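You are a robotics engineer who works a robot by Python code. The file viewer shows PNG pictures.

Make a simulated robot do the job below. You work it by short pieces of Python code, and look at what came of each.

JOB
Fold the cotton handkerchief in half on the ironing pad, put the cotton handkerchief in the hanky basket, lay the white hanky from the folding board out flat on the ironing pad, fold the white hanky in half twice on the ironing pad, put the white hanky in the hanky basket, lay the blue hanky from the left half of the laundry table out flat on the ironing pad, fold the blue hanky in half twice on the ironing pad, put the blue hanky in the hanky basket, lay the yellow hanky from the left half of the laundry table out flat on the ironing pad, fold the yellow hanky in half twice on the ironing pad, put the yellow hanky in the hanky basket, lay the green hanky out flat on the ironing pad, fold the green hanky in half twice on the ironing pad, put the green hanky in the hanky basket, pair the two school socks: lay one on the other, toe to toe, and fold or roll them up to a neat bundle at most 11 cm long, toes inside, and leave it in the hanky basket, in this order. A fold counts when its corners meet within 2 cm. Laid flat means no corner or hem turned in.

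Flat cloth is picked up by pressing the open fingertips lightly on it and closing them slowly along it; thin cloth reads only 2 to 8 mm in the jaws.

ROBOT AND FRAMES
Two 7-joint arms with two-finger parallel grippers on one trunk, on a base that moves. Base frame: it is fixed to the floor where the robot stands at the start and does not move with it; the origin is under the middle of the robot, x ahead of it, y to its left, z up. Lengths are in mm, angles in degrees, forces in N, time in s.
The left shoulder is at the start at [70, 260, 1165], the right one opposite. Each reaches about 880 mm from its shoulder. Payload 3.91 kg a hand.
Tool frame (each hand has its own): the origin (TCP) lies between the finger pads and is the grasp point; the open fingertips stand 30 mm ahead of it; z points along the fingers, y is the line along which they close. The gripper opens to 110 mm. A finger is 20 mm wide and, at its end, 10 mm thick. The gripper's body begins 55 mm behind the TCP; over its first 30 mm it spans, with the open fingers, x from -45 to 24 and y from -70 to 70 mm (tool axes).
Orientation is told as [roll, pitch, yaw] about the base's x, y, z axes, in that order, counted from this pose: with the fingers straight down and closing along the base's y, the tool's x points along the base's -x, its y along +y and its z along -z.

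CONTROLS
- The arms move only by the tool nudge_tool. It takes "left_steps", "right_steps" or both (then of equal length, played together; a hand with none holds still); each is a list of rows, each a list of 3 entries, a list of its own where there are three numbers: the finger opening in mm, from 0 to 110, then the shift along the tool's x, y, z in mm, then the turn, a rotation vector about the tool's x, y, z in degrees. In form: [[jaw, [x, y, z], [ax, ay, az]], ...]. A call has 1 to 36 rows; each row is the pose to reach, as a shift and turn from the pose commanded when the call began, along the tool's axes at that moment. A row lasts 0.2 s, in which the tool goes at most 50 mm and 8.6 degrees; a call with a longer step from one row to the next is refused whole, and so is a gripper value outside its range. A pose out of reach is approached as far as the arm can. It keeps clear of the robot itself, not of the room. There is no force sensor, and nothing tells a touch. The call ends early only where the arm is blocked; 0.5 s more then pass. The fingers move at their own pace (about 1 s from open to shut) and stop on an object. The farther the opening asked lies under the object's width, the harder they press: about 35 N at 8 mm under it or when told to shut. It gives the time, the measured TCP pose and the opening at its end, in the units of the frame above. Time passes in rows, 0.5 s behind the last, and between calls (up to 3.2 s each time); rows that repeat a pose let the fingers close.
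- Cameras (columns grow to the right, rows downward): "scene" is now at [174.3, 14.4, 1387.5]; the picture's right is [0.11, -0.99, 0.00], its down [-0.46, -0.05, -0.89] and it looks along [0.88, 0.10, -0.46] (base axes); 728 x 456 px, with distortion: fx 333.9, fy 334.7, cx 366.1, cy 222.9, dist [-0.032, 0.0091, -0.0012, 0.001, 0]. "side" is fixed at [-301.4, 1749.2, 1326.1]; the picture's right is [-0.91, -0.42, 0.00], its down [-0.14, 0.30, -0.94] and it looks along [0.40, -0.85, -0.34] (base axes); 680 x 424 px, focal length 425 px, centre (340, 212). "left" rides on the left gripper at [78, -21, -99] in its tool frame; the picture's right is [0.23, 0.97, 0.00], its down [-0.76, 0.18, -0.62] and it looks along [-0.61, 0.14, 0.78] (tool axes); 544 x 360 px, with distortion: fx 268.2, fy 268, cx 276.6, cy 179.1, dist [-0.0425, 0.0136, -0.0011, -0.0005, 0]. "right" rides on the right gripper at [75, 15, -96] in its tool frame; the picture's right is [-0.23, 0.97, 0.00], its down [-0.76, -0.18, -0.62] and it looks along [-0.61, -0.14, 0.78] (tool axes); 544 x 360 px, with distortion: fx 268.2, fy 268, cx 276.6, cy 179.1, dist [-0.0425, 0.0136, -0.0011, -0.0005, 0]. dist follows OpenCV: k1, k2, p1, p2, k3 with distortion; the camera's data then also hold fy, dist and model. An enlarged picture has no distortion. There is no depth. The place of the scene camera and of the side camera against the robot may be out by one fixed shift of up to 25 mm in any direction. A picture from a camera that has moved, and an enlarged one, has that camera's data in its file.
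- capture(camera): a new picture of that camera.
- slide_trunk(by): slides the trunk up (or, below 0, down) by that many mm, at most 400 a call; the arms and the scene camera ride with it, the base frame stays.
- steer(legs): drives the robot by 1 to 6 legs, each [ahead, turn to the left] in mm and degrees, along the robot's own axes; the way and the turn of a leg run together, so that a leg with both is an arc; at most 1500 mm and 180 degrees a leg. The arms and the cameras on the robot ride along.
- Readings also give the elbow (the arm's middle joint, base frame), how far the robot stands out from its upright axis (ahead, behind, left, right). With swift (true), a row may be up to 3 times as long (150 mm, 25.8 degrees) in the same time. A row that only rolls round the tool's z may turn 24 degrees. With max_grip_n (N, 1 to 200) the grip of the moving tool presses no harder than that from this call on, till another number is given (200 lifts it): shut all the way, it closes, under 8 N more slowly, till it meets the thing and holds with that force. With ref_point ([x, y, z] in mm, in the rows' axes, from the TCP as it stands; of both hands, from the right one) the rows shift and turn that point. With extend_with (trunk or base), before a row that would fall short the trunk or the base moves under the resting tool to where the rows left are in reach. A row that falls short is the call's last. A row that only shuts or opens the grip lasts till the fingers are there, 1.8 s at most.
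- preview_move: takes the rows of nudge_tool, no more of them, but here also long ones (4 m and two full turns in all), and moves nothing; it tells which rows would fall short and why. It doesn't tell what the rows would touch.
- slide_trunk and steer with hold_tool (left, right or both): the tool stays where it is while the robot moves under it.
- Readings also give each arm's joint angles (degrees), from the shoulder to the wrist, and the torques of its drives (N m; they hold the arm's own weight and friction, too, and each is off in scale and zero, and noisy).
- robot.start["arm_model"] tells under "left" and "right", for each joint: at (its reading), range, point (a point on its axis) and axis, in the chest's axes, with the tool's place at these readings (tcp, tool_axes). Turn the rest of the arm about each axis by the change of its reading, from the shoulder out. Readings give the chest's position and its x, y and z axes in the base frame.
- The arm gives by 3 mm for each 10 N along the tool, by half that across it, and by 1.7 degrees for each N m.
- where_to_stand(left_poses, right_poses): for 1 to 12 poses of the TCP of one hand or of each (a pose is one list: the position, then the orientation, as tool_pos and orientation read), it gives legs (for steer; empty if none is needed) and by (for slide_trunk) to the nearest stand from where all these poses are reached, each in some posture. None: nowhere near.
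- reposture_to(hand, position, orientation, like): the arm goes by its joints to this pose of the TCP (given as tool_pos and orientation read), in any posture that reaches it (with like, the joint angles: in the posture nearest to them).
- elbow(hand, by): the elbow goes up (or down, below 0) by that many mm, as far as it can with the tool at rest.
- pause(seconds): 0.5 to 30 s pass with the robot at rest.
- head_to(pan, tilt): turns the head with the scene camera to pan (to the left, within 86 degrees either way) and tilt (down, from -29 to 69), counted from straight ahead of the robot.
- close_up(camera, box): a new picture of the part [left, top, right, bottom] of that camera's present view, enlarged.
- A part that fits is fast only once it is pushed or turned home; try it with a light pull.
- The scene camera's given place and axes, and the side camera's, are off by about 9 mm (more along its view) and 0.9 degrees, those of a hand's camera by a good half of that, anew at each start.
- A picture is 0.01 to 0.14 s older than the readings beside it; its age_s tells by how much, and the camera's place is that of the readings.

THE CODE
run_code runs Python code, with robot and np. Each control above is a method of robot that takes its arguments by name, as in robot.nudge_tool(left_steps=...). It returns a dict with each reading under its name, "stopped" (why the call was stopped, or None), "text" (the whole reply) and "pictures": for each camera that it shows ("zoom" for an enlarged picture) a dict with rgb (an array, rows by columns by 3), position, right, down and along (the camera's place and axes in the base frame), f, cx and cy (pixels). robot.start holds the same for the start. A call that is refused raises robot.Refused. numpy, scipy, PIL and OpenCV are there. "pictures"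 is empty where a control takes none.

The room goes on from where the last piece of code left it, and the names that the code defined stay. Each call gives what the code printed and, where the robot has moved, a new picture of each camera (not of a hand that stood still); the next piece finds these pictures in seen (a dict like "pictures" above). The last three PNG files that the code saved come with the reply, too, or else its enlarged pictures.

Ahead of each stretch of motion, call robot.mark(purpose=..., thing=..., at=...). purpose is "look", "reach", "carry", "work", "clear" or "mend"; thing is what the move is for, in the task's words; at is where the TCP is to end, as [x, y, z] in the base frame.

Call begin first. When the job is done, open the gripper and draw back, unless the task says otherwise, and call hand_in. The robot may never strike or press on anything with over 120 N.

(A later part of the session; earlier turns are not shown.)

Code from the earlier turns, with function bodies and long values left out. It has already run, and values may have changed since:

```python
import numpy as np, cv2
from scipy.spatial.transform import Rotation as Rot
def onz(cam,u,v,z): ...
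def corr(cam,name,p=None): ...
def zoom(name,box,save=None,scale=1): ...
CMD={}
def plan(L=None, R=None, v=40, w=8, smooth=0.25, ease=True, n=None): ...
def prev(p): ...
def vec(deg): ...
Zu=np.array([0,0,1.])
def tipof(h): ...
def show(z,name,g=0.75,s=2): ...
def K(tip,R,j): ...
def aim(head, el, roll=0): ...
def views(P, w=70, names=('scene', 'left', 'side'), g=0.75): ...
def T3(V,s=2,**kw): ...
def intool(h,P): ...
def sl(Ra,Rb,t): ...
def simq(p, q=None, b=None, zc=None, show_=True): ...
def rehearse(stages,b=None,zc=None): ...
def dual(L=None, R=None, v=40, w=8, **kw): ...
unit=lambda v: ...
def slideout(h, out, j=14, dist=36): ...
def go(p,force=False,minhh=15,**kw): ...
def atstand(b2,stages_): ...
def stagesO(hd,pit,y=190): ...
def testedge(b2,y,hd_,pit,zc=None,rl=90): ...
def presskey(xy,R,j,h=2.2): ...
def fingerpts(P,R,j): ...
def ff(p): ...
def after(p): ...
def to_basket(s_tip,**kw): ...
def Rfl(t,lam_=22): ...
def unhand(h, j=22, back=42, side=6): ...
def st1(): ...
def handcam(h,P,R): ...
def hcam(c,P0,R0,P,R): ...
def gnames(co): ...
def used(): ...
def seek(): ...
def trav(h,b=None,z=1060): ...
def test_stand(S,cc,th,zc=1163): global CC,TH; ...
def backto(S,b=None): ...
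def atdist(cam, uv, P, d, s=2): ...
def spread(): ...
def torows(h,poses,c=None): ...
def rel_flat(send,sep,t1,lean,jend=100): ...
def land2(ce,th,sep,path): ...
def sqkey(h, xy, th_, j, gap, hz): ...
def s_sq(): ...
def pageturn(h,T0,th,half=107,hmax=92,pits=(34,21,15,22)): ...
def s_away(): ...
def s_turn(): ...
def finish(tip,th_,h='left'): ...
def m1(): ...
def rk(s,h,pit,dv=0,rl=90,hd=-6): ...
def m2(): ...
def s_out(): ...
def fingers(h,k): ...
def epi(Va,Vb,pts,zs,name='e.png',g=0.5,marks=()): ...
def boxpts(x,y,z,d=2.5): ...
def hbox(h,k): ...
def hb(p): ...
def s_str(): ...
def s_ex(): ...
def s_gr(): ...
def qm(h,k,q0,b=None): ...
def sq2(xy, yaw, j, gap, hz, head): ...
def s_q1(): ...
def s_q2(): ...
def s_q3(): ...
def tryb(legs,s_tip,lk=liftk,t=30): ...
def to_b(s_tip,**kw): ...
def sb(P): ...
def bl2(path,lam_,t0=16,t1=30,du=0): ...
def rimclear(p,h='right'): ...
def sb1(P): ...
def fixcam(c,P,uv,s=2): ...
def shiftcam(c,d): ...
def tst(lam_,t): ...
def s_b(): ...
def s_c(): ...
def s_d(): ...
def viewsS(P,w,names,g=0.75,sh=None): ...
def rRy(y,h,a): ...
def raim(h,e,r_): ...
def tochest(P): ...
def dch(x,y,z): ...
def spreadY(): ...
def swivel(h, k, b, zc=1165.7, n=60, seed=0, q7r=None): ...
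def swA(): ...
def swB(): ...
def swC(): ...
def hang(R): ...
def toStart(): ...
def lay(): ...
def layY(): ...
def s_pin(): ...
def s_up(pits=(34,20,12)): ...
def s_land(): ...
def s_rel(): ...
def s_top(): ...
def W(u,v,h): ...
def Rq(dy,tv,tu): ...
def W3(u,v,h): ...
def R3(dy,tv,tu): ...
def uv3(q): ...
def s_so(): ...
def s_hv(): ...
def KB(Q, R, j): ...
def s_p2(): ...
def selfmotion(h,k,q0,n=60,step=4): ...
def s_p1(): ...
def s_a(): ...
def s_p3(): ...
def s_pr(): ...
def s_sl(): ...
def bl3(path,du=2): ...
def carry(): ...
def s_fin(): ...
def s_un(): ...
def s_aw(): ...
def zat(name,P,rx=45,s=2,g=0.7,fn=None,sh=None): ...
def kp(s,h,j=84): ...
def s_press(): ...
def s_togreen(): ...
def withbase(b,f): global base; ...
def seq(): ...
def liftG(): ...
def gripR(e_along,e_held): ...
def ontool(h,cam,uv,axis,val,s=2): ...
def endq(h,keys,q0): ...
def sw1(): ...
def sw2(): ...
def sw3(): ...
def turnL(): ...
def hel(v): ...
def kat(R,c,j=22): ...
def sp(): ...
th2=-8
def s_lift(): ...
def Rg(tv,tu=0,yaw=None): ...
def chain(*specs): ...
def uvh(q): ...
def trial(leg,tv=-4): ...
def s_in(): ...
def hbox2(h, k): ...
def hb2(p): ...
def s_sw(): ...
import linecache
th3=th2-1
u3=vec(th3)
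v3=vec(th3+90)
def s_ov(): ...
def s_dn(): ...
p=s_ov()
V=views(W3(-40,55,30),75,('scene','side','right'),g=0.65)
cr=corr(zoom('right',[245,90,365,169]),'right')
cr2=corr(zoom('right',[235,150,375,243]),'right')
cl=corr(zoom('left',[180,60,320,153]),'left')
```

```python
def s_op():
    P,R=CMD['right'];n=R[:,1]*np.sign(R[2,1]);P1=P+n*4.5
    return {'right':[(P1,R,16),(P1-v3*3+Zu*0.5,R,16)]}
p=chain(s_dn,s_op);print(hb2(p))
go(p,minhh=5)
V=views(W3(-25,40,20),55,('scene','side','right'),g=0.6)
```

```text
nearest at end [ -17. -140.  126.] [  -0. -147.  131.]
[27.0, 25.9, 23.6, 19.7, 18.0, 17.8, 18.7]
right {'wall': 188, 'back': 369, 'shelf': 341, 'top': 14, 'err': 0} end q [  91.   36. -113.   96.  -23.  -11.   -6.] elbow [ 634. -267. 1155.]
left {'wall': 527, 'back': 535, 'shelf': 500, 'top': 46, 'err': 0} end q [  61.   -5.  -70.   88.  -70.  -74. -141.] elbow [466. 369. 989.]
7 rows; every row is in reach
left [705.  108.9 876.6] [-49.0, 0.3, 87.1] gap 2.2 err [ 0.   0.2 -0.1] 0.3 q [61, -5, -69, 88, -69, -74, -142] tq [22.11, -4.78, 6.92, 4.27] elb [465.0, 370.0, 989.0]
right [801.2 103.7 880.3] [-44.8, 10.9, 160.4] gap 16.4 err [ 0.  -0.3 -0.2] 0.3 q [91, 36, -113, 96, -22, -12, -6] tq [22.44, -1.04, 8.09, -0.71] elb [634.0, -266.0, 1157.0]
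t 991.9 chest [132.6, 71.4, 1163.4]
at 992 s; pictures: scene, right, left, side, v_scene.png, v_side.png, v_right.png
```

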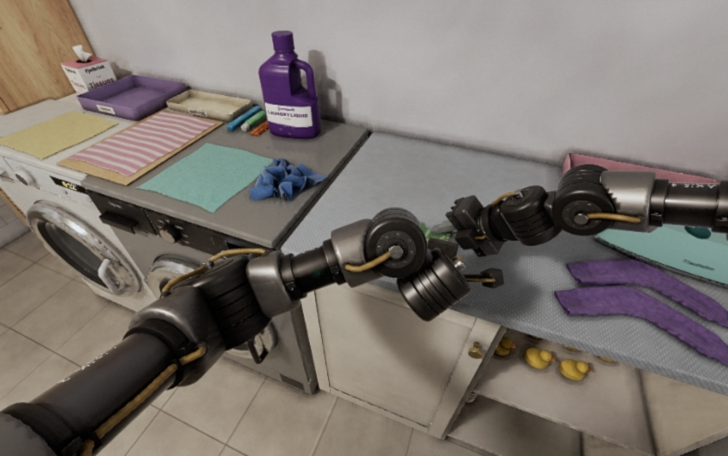

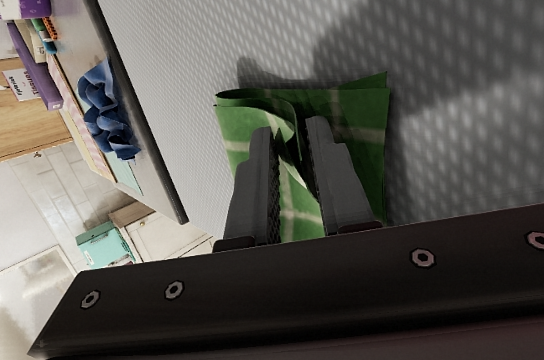

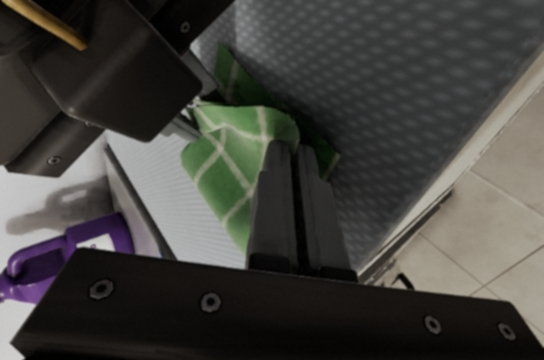

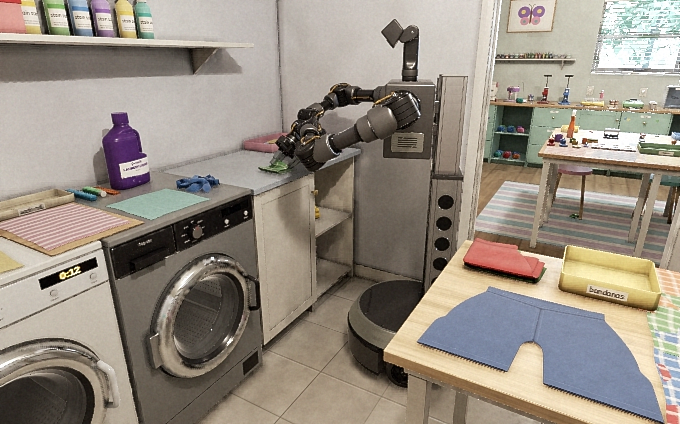

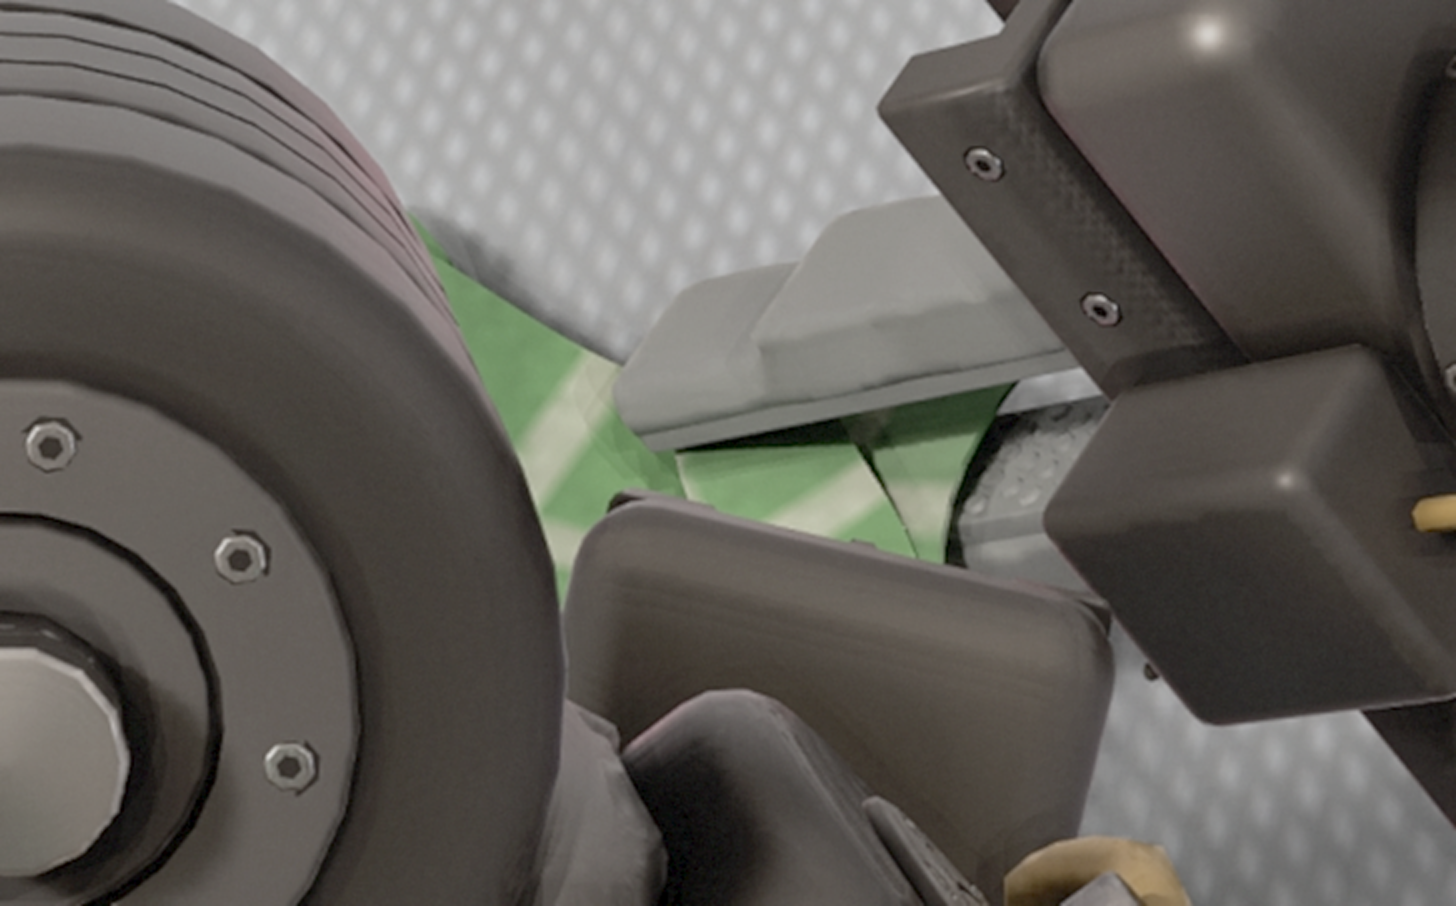

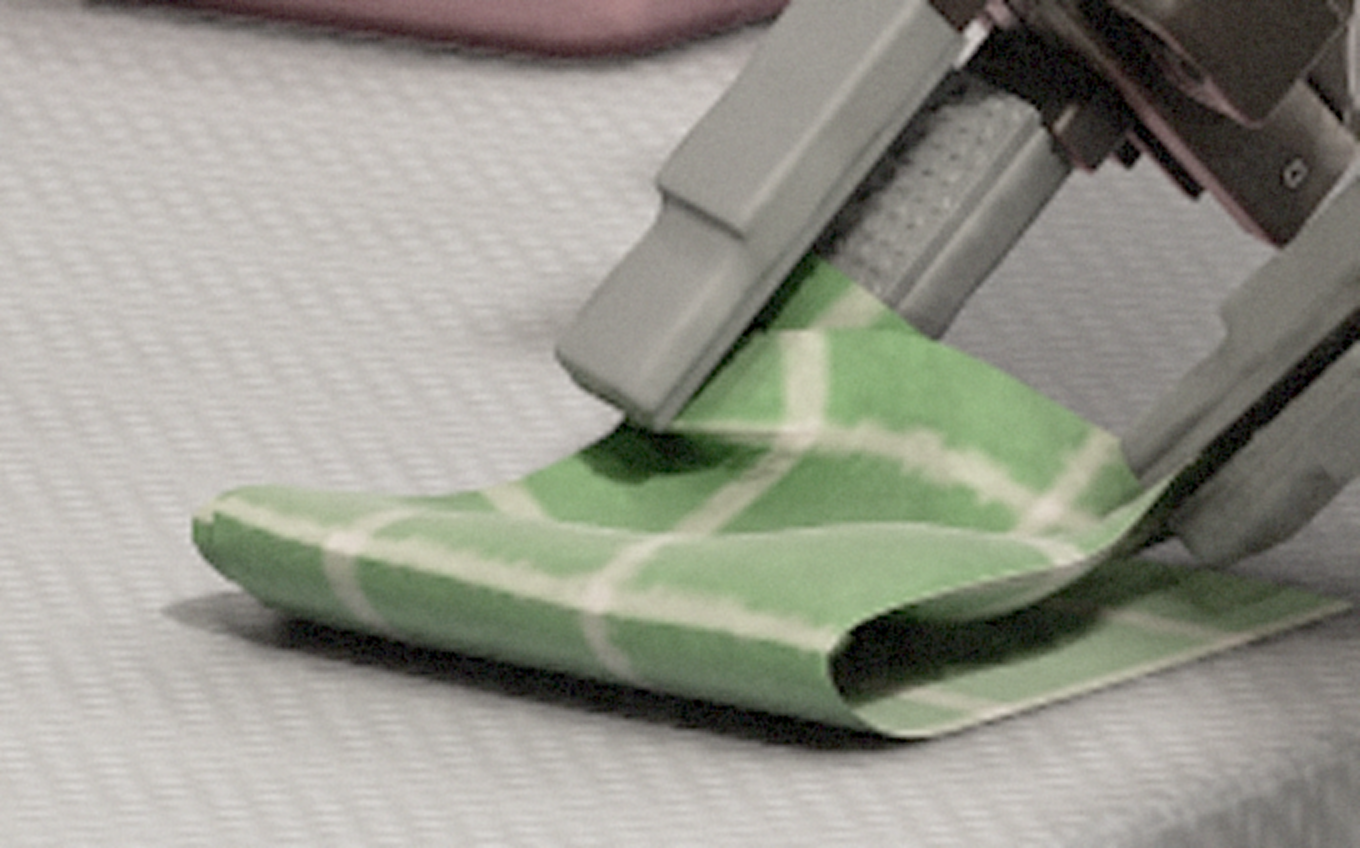

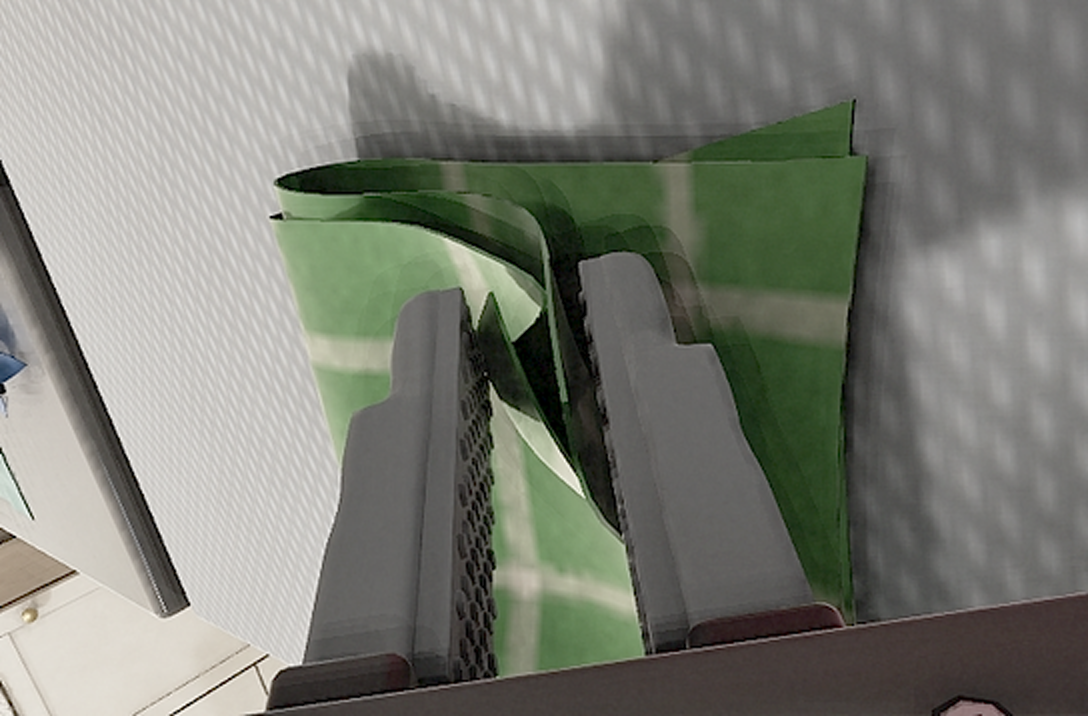

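```python
P,R=CMD['right']
p={'right':[(P-v3*a+u3*b+Zu*c,R,16) for a,b,c in[(6,0.5,0),(15,2,0),(25,5,0),(35,10,0.5),(44,17,1.5),(52,26,3),(57,33,5)]]}
print(hb2(p))
robot.mark(purpose='clear',thing='green hanky: far corners',at=[float(x) for x in p['right'][-1][0].round(0)])
go(p,minhh=5)
V=views(W3(-20,25,10),55,('scene','side','right'),g=0.6)
```

```text
nearest at end [ -41. -222.  128.] [  25. -233.  141.]
[21.4, 26.6, 34.3, 41.5, 50.1, 60.4, 68.4]
right {'wall': 145, 'back': 342, 'shelf': 354, 'top': 18, 'err': 0} end q [  92.   43. -114.   94.  -21.   -4.  -11.] elbow [ 619. -310. 1162.]
7 rows; every row is in reach
left [704.9 108.9 876.5] [-49.0, 0.3, 87.1] gap 2.2 err [-0.1  0.2 -0.2] 0.3 q [60, -5, -69, 88, -69, -74, -142] tq [22.49, -4.79, 7.46, 4.87] elb [465.0, 370.0, 989.0]
right [824.9  43.1 885.5] [-44.8, 10.9, 160.4] gap 16.3 err [0.  0.5 0. ] 0.3 q [93, 43, -115, 94, -21, -5, -10] tq [21.25, -1.52, 8.37, -1.14] elb [619.0, -308.0, 1164.0]
t 994.5 chest [132.6, 71.5, 1163.0]
at 995 s; pictures: scene, right, side, v_scene.png, v_side.png, v_right.png
```

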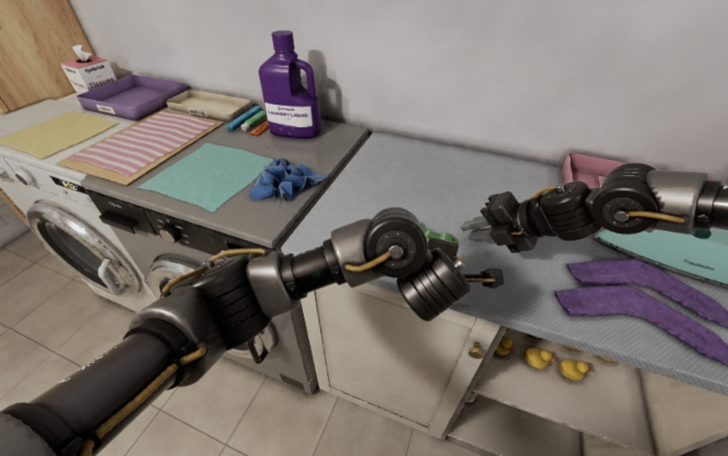

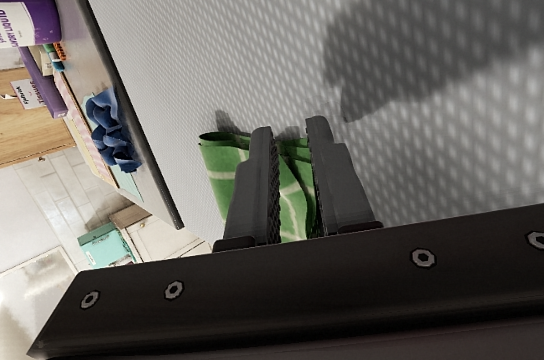

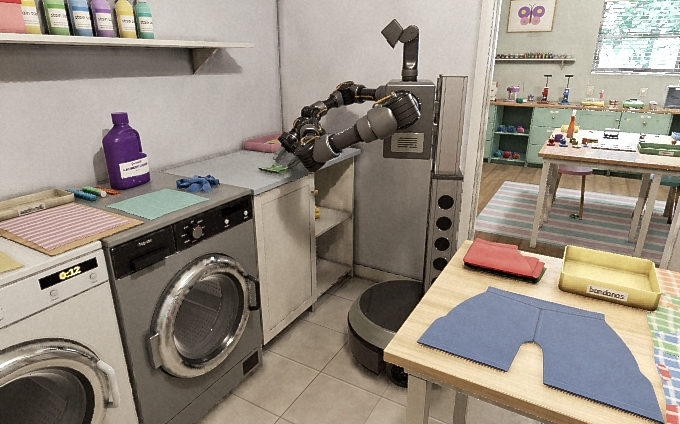

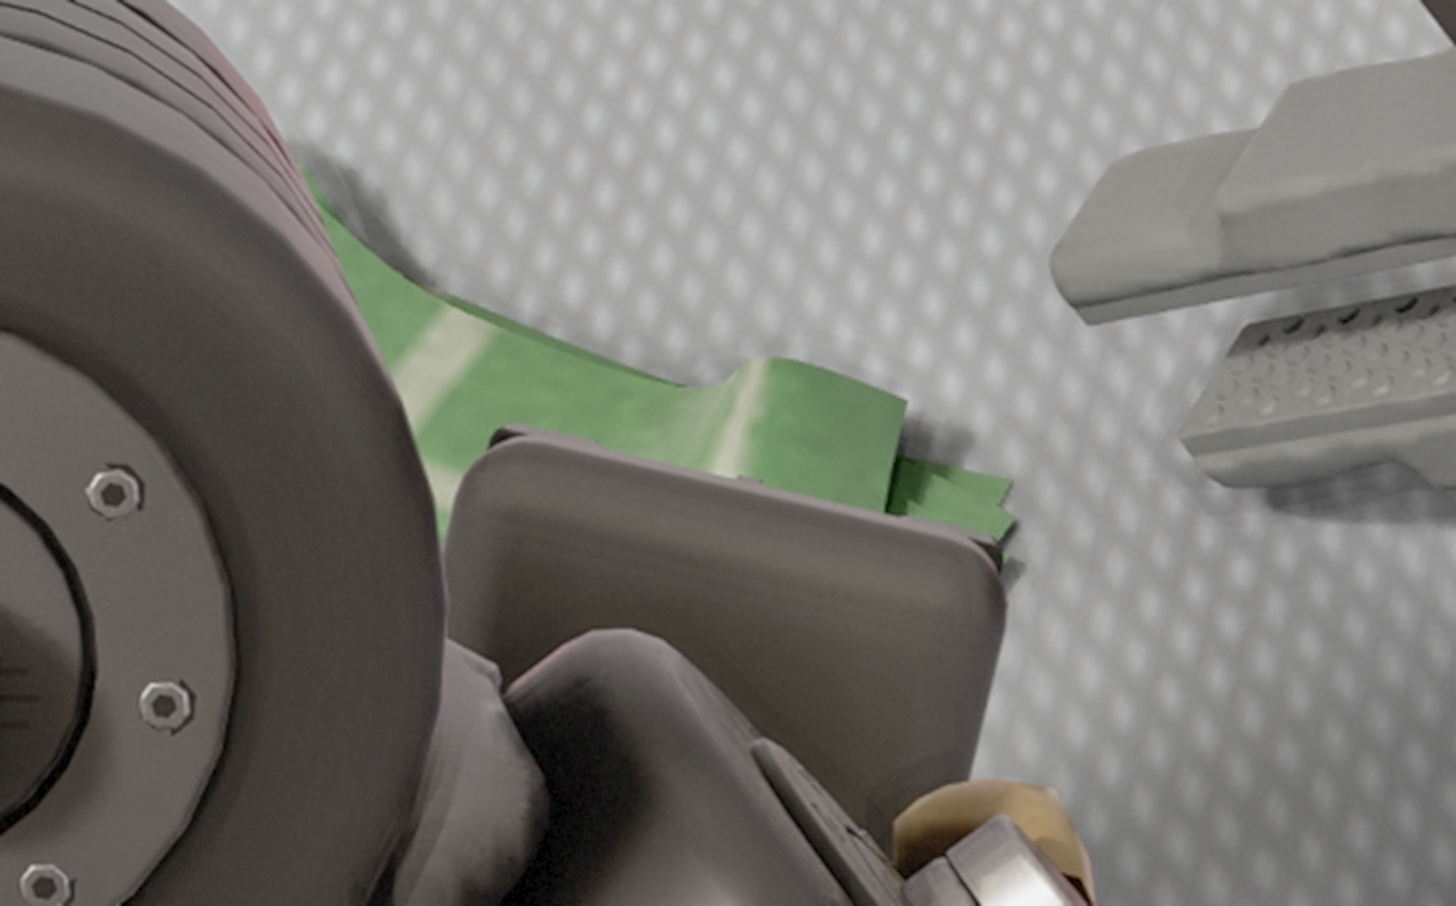

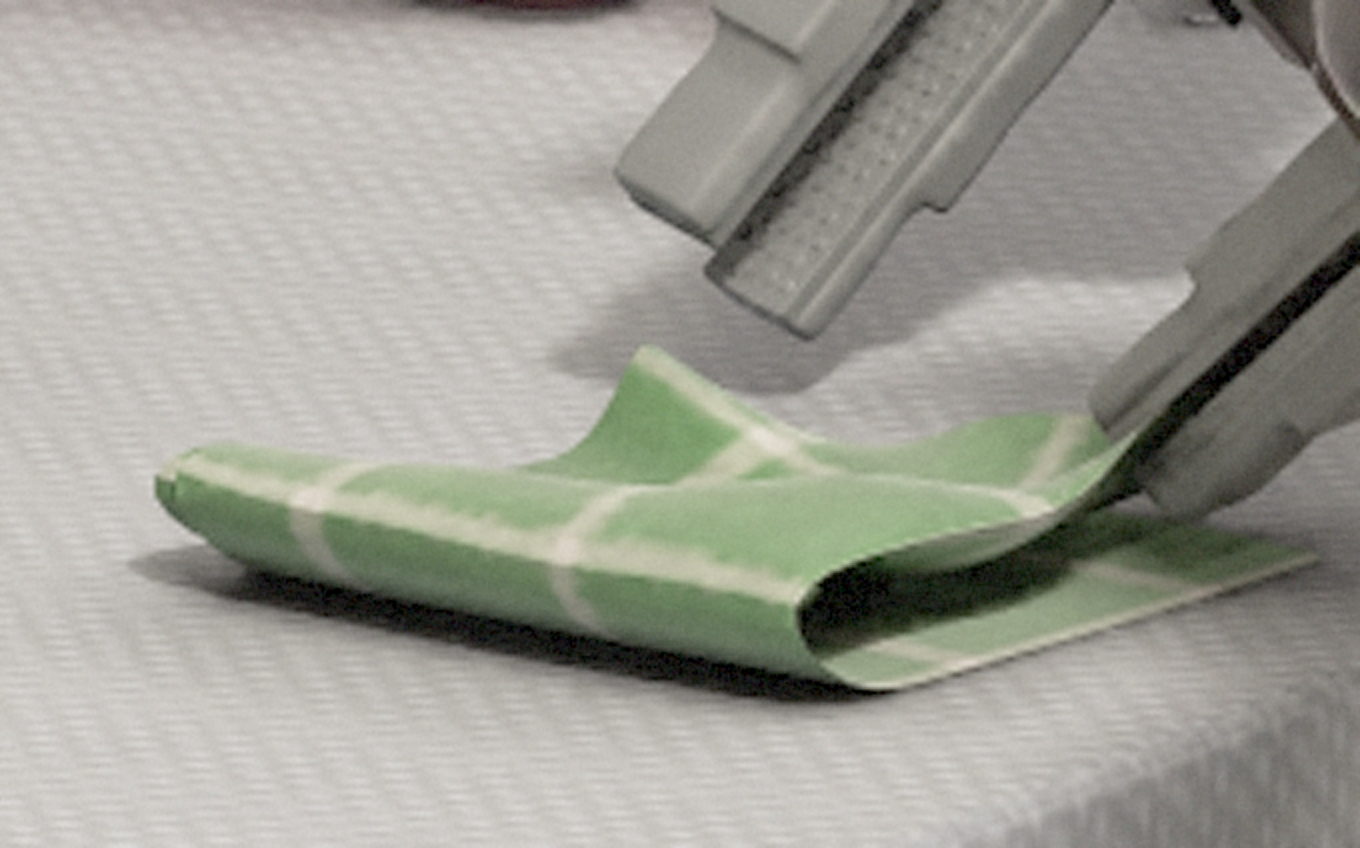

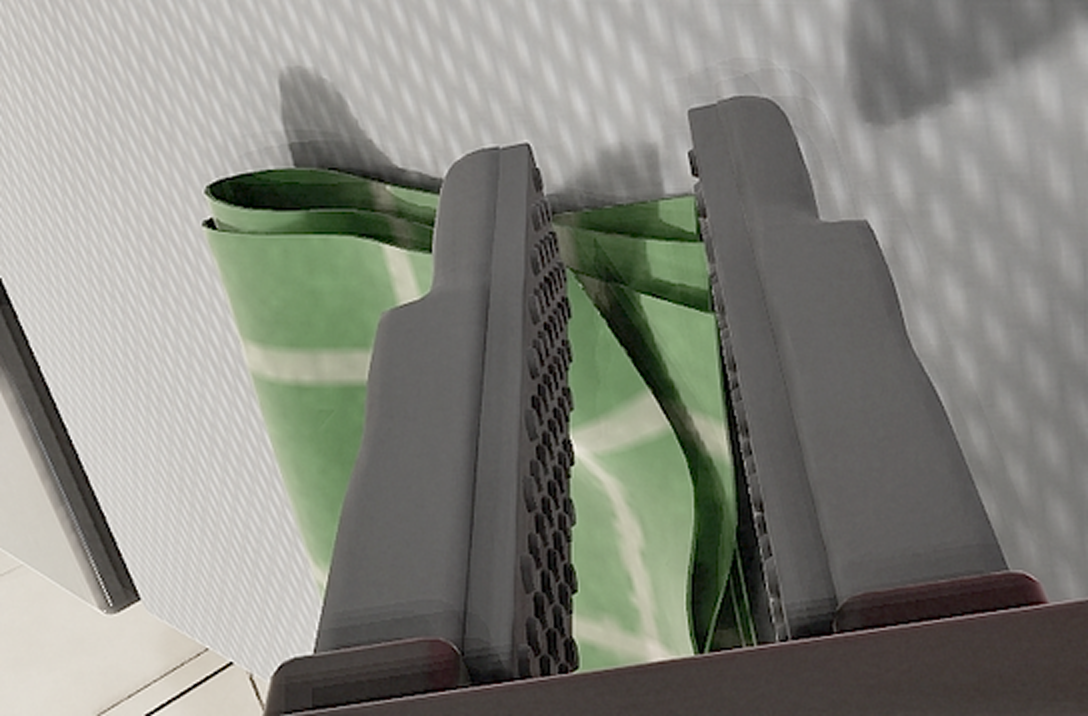

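```python
cl=corr(zoom('left',[165,30,315,129]),'left');show(cl,'l.png',0.55,2);V['left']=cl
epi(V['scene'],cl,[(907,402),(765,358),(1017,522),(1013,480)],np.arange(760,960,1.),g=0.55)
```

```text
at 995 s; pictures: l.png, e.png
```

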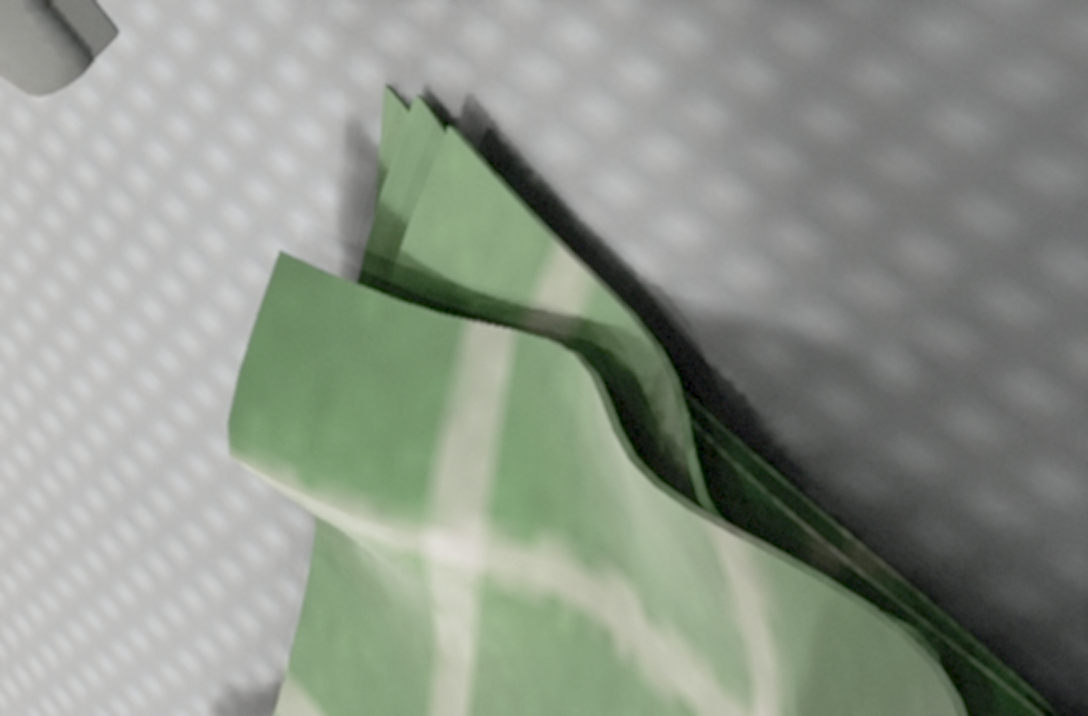

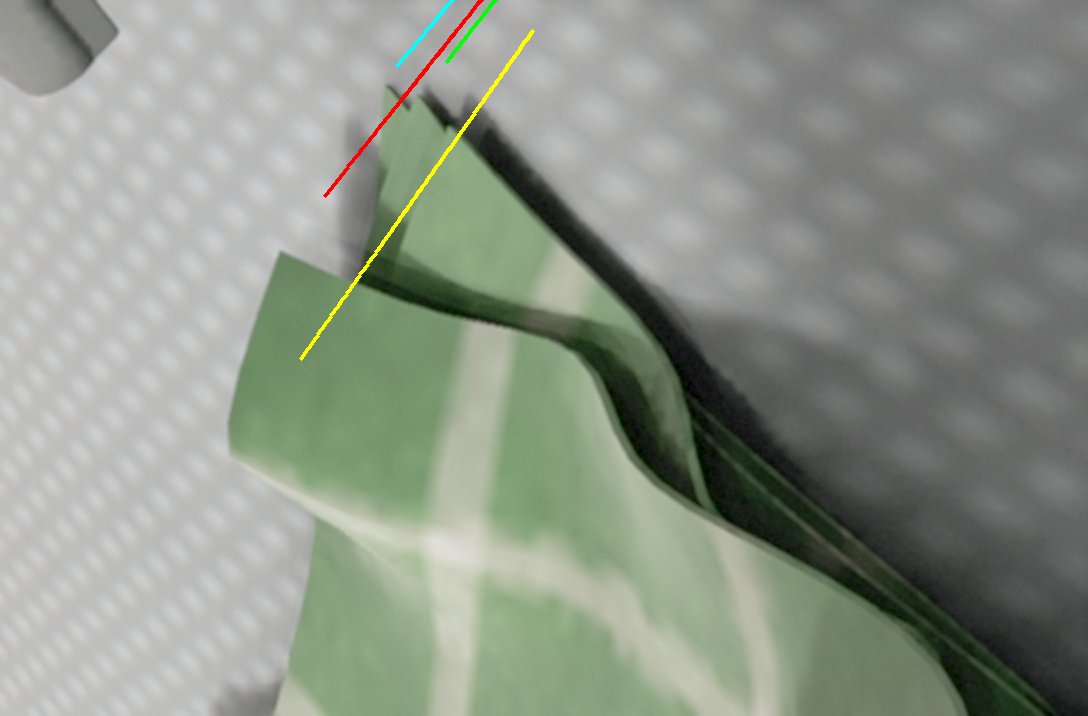

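```python
FP={}
for nm,kw in [('top',dict(scene=(907,402),left=(280,250))),('ridge end',dict(scene=(760,360),left=(231,452),side=(645,347))),('ridge cross',dict(left=(455,545),side=(765,438))),('low1',dict(scene=(1013,480),left=(387,85))),('low2',dict(scene=(1017,522),left=(421,94))),('inner',dict(right=(718,315),left=(449,126))),('fold far',dict(right=(207,224),side=(178,470))),('s2 far',dict(scene=(468,310),right=(398,247)))]:
    q,e=T3(V,**kw);FP[nm]=q;print(nm,uv3(q),e)
print(uv3(onz(cl,449/2,126/2,843)))
print([np.linalg.norm(FP['top']-FP[k]).round(1) for k in('low1','low2','inner')])
```

```text
top [-4.4 10.  13.5] [0.1, 0.1]
ridge end [-12.2  26.8  21.5] [1.2, 0.6, 1.6]
ridge cross [-33.2  24.9  10.2] [1.4, 1.4]
low1 [ 1.9 -3.4  0.4] [0.2, 0.2]
low2 [-5.8 -5.8  1.6] [0.0, 0.0]
inner [-11.7  -5.4   2.1] [0.1, 0.1]
fold far [  1.1 111.1  18.7] [1.3, 1.3]
s2 far [-5.  62.9  6.8] [0.2, 0.2]
[-13.  -6.   3.]
[np.float64(19.8), np.float64(19.8), np.float64(20.6)]
at 995 s; pictures: none, as the robot has not moved
```

```python
Rp=R3(0,22,3)
def kb(u,v,h,R=None,j=3): return KB(W3(u,v,h),Rp if R is None else R,j)
def s_pr(): return plan(R=[kb(2,-8,26,R3(0,38,11),8),kb(-13,18,30,R3(0,28,6)),kb(-16,30,24),kb(-16,28,19)],v=16,w=6,smooth=0.2)
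def s_pr2(): return {'right':[kb(-16,*a) for a in[(24,15),(20.5,10.5),(18,6),(17,3),(17,2)]]}
p=chain(s_pr,s_pr2);print(hb2(p));rehearse([('a',s_pr),('b',s_pr2)])
for k in p['right']:
    f=hbox2('right',k);f=f[f[:,2]<880];q=np.array([uv3(x) for x in f[::3]]);print(uv3(f[f[:,2].argmin()]),round(float(np.linalg.norm(f-FP['ridge end'],axis=1).min()),1),round(float(np.linalg.norm(f-FP['top'],axis=1).min()),1),k[2])
```

```text
nearest at end [ -17. -140.  126.] [  33. -143.  129.]
[68.5, 62.1, 54.1, 50.1, 49.1, 50.4, 50.3, 50.2, 50.0, 49.9, 49.7, 49.7]
a 7 rows, hh 50
right {'wall': 155, 'back': 332, 'shelf': 289, 'top': 30, 'err': 0} end q [ 100.   21. -119.   76.  -45.   14.   -3.] elbow [ 646. -171. 1213.]
   right margin [69, 44, 28, 51, 39, 100, 163] err 0.5
b 5 rows, hh 49
right {'wall': 277, 'back': 333, 'shelf': 294, 'top': 53, 'err': 0} end q [  99.   23. -119.   77.  -44.   13.   -4.] elbow [ 647. -179. 1203.]
   right margin [70, 45, 28, 67, 39, 101, 168] err 0.0
[ -0.8 -21.   13.9] 29.1 21.6 16
[-6.5 -9.3 22.6] 24.1 19.3 9.04
[-13.    0.6  25.2] 18.0 16.2 9.04
[-19.5  10.5  26.7] 13.6 14.8 9.04
[-24.1  22.9  26.9] 7.6 19.2 3.0
[-25.9  29.8  23. ] 3.5 22.1 3.0
[-26.   28.2  18.5] 0.6 18.8 3
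[-26.   24.2  14.5] 4.8 13.6 3
[-26.   20.7  10. ] 0.4 8.8 3
[-26.   18.2   5.5] 1.1 5.0 3
[-26.   17.2   2.5] 3.2 3.5 3
[-26.   17.2   1.5] 3.5 3.2 3
at 995 s; pictures: none, as the robot has not moved
```

```python
def s_pr():
    a=plan(R=[kb(2,-8,26,R3(0,36,10),8),kb(-11,14,32,R3(0,24,3)),kb(-15,21,26,R3(0,17,0))],v=16,w=6,smooth=0.2)['right']
    return {'right':a+[kb(-15,v_,h_,R3(0,t_,0)) for v_,h_,t_ in[(20,19,15),(17,14,13),(13.5,9.5,10),(11,5,7),(10,2.5,5),(10,1.3,4)]]}
p=s_pr();print(hb2(p));simq(p)
print([round(float(np.linalg.norm(hbox2('right',k)-FP['ridge end'],axis=1).min()),1) for k in p['right']])
robot.mark(purpose='mend',thing='green hanky: press the ridge flat',at=[float(x) for x in p['right'][-1][0].round(0)])
go(p,minhh=5)
V=views(W3(-15,15,5),45,('scene','side','left'),g=0.6)
```

```text
nearest at end [ -17. -140.  126.] [  41. -137.  127.]
[69.4, 62.2, 57.5, 56.5, 56.4, 57.1, 57.4, 57.4, 57.4, 57.4, 57.4, 57.5, 57.6]
   right margin [68, 30, 18, 51, 27, 87, 163] err 0.5
[28.7, 23.4, 18.9, 16.5, 13.0, 8.1, 6.1, 1.0, 1.4, 2.3, 4.8, 4.6, 4.8]
right {'wall': 158, 'back': 322, 'shelf': 276, 'top': 31, 'err': 0} end q [ 101.    7. -129.   59.  -57.   28.   -7.] elbow [ 637.  -77. 1213.]
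13 rows; every row is in reach
left [704.5 109.1 876.8] [-49.0, 0.3, 87.1] gap 2.2 err [-0.5  0.4  0.1] 0.3 q [60, -5, -69, 88, -69, -74, -142] tq [22.01, -4.44, 7.22, 5.48] elb [465.0, 370.0, 989.0]
right [813.8  99.8 874. ] [-4.0, 0.1, 171.0] gap 3.4 err [-0.5  0.6  2. ] 0.1 q [100, 7, -128, 59, -58, 28, -8] tq [24.05, -0.27, 3.47, -3.41] elb [637.0, -78.0, 1213.0]
t 997.4 chest [132.1, 71.8, 1163.1]
at 997 s; pictures: scene, right, side, v_scene.png, v_side.png, v_left.png
```

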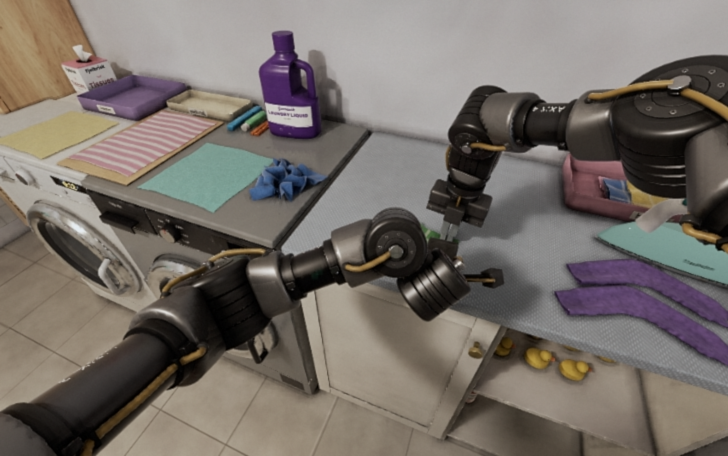

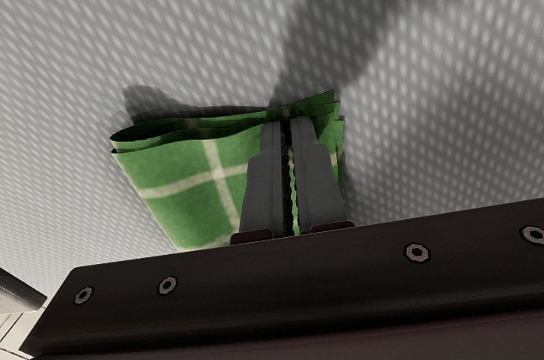

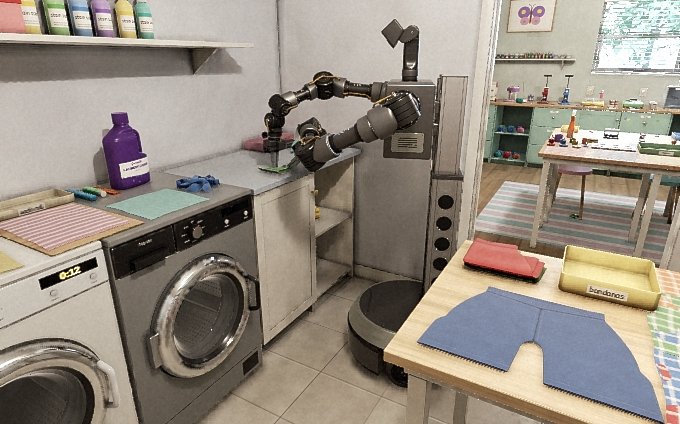

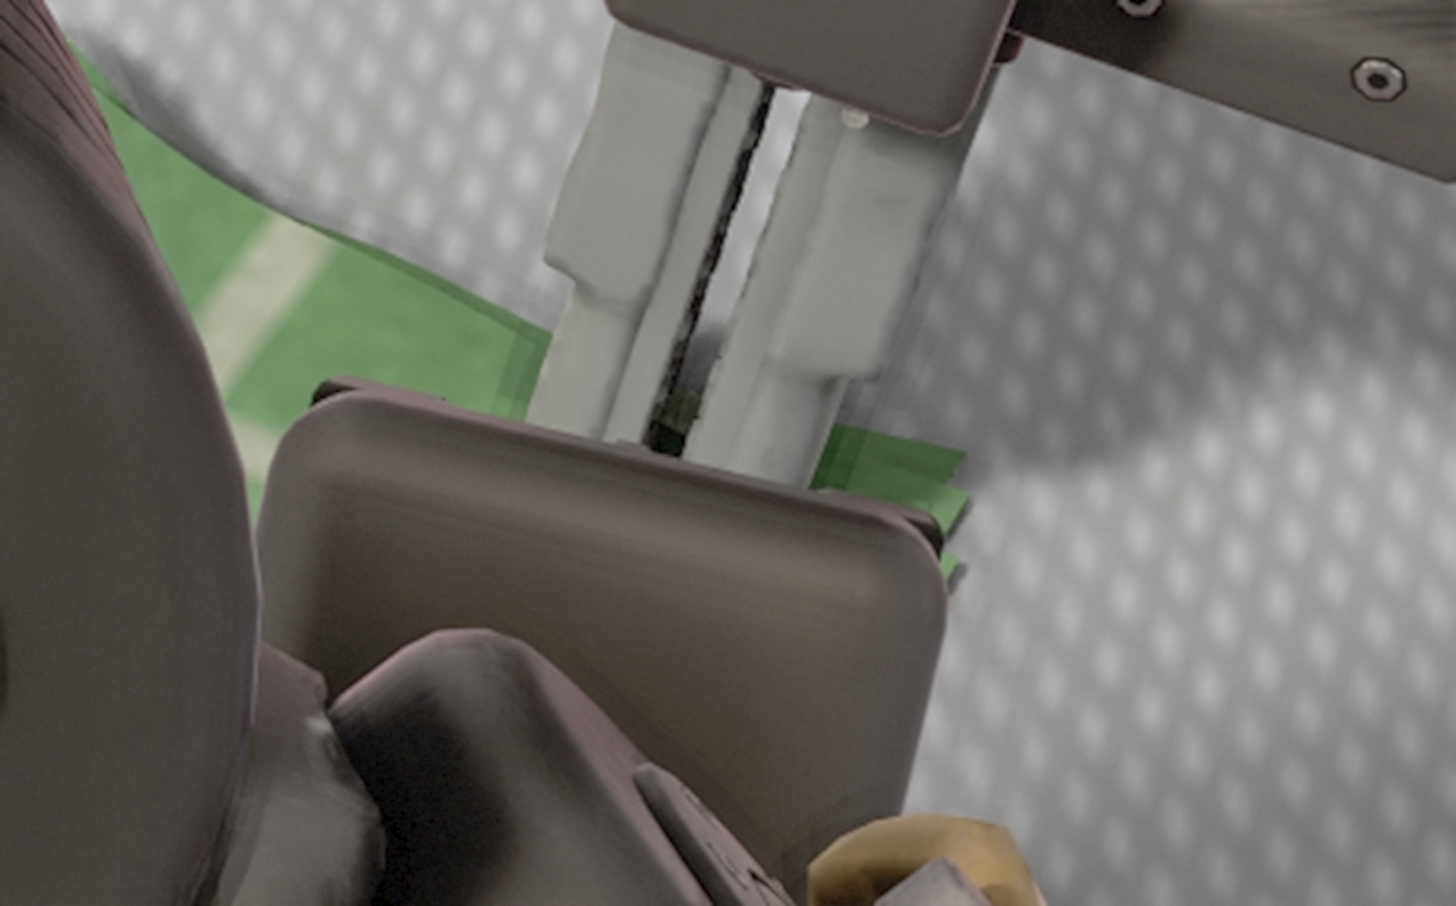

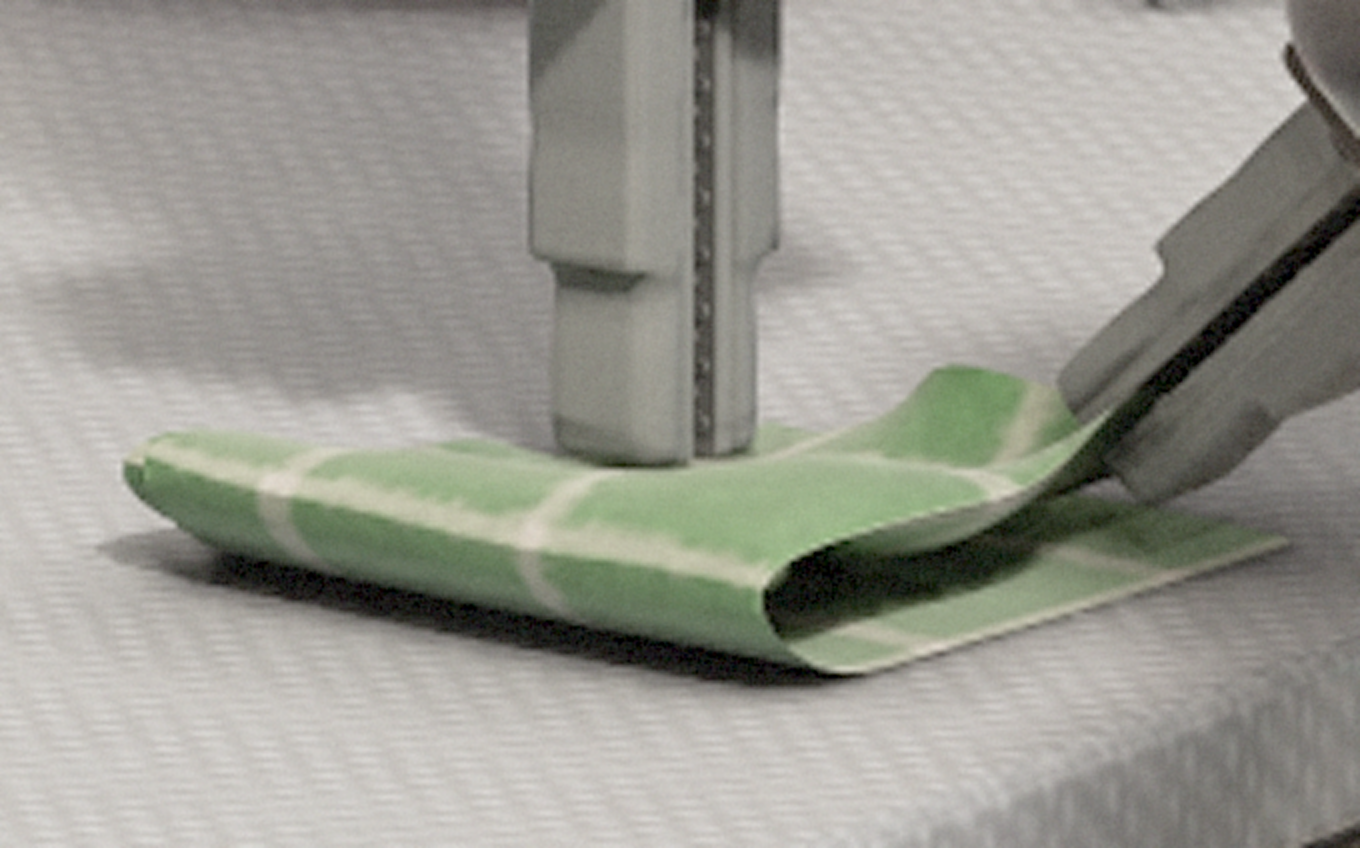

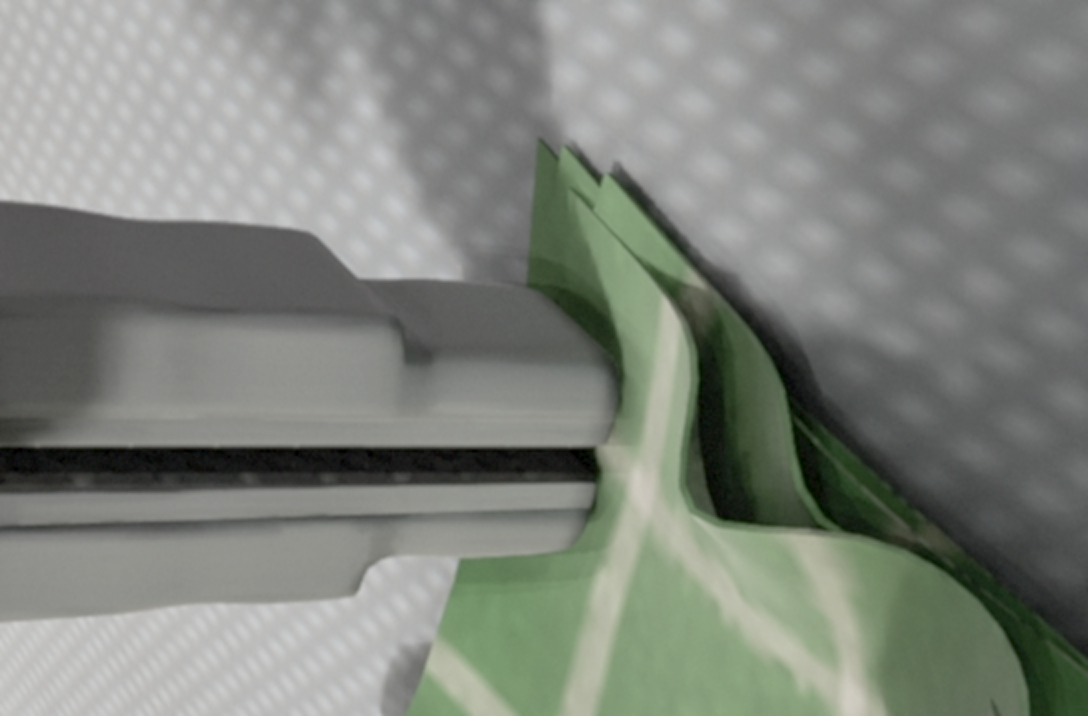

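```python
import re
HS={int(k[4:]):''.join(v[2]) for k,v in linecache.cache.items() if re.fullmatch(r'code\d+',k) and len(v)>2}
def s_so(): return slideout('left',unit(-0.85*v3-u3),j=12,dist=32)
def s_hv():
    t_=tipof('left') if False else CMD['left'][0]+30*CMD['left'][1][:,2];tr=CMD['right'][0]+30*CMD['right'][1][:,2];Rr=CMD['right'][1]
    Rp_=aim(44,-56,90)
    return dual(L=[K(t_+np.array([4,14,42]),aim(-4,-35,80),16),K((745,195,965),aim(-8,-26,56),26)],
                R=[K(tr+np.array([0,-2,22]),Rr,3),K((800,30,905),sl(Rr,Rp_,0.4),14),K((760,5,905),sl(Rr,Rp_,0.8),24)],v=30,w=8)
print(Rot.from_matrix(CMD['right'][1].T@aim(44,-56,90)).magnitude()*57.3)
rehearse([('so',s_so),('hv',s_hv)]);p=chain(s_so,s_hv);print(hb2(p));_=prev(p)
```

```text
47.30425551264597
so 4 rows, hh 52
left {'wall': 508, 'back': 532, 'shelf': 496, 'top': 45, 'err': 0} end q [  54.  -10.  -61.   89.  -84.  -82. -137.] elbow [450. 334. 961.]
   left margin [109, 13, 78, 55, 0, 33, 30] err 0.4
hv 8 rows, hh 74
left {'wall': 514, 'back': 551, 'shelf': 452, 'top': 72, 'err': 0} end q [  63.   12.  -64.  108.  -51.  -71. -129.] elbow [ 443.  485. 1004.]
right {'wall': 136, 'back': 322, 'shelf': 270, 'top': 92, 'err': 0} end q [ 105.   44. -113.  111.  -51.  -10.   29.] elbow [ 609. -318. 1228.]
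   left margin [107, 13, 83, 36, 0, 28, 35] err 0.2
   right margin [63, 30, 20, 33, 25, 87, 143] err 0.3
nearest at end [ -72. -116.  219.] [ -10. -207.  208.]
[52.6, 57.0, 64.1, 72.3, 72.7, 66.6, 67.5, 85.1, 84.7, 95.6, 104.2, 111.3]
12 rows; every row is in reach
at 997 s; pictures: scene, side
```

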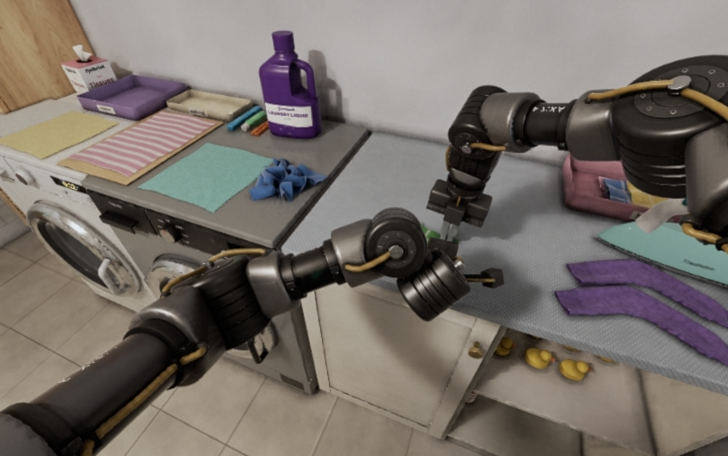

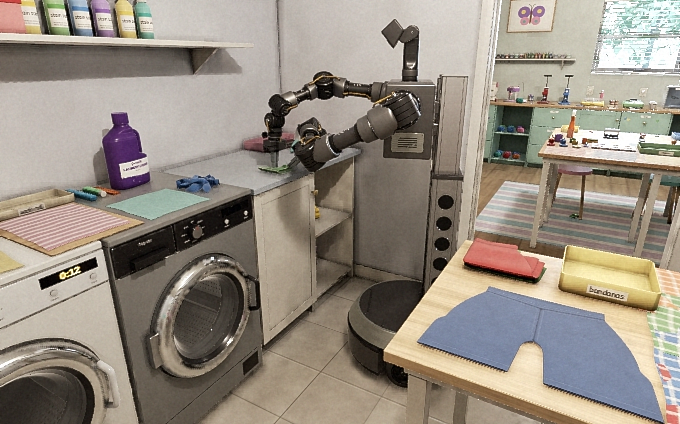

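```python
def s_so(): return slideout('left',unit(-0.6*v3-u3),j=12,dist=31)
p=chain(s_so,s_hv);simq(p);print(hb2(p))
robot.mark(purpose='clear',thing='green hanky (folded twice)',at=[float(x) for x in p['left'][-1][0].round(0)])
go(p)
V=views(W3(-60,50,8),80,('scene','side','right'),g=0.65)
```

```text
right margin [63, 30, 19, 33, 25, 87, 143] err 0.3
   left margin [108, 13, 78, 36, 0, 27, 30] err 0.5
nearest at end [ -72. -116.  219.] [ -10. -207.  208.]
[52.6, 57.5, 65.1, 73.8, 74.6, 69.4, 70.6, 87.0, 86.2, 96.4, 104.6, 111.3]
right {'wall': 136, 'back': 322, 'shelf': 270, 'top': 78, 'err': 0} end q [ 105.   44. -113.  111.  -51.  -10.   29.] elbow [ 609. -318. 1228.]
left {'wall': 513, 'back': 532, 'shelf': 452, 'top': 45, 'err': 0} end q [  62.   12.  -64.  108.  -51.  -71. -130.] elbow [ 441.  484. 1001.]
12 rows; every row is in reach
left [718.3 199.3 978.1] [-59.3, 30.0, 98.6] gap 26.2 err [ 0.   0.5 -0.1] 0.3 q [58, 11, -58, 108, -50, -73, -137] tq [22.73, -1.92, 7.62, 3.75] elb [432.0, 475.0, 977.0]
right [750.3  -4.8 931.7] [-28.1, 1.5, 141.1] gap 24.4 err [-0.3  0.8  0.2] 0.2 q [105, 44, -113, 111, -51, -10, 29] tq [20.43, -3.36, 7.23, -1.99] elb [609.0, -317.0, 1228.0]
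t 1000.6 chest [132.5, 71.5, 1163.1]
at 1001 s; pictures: scene, right, left, side, v_scene.png, v_side.png, v_right.png
```

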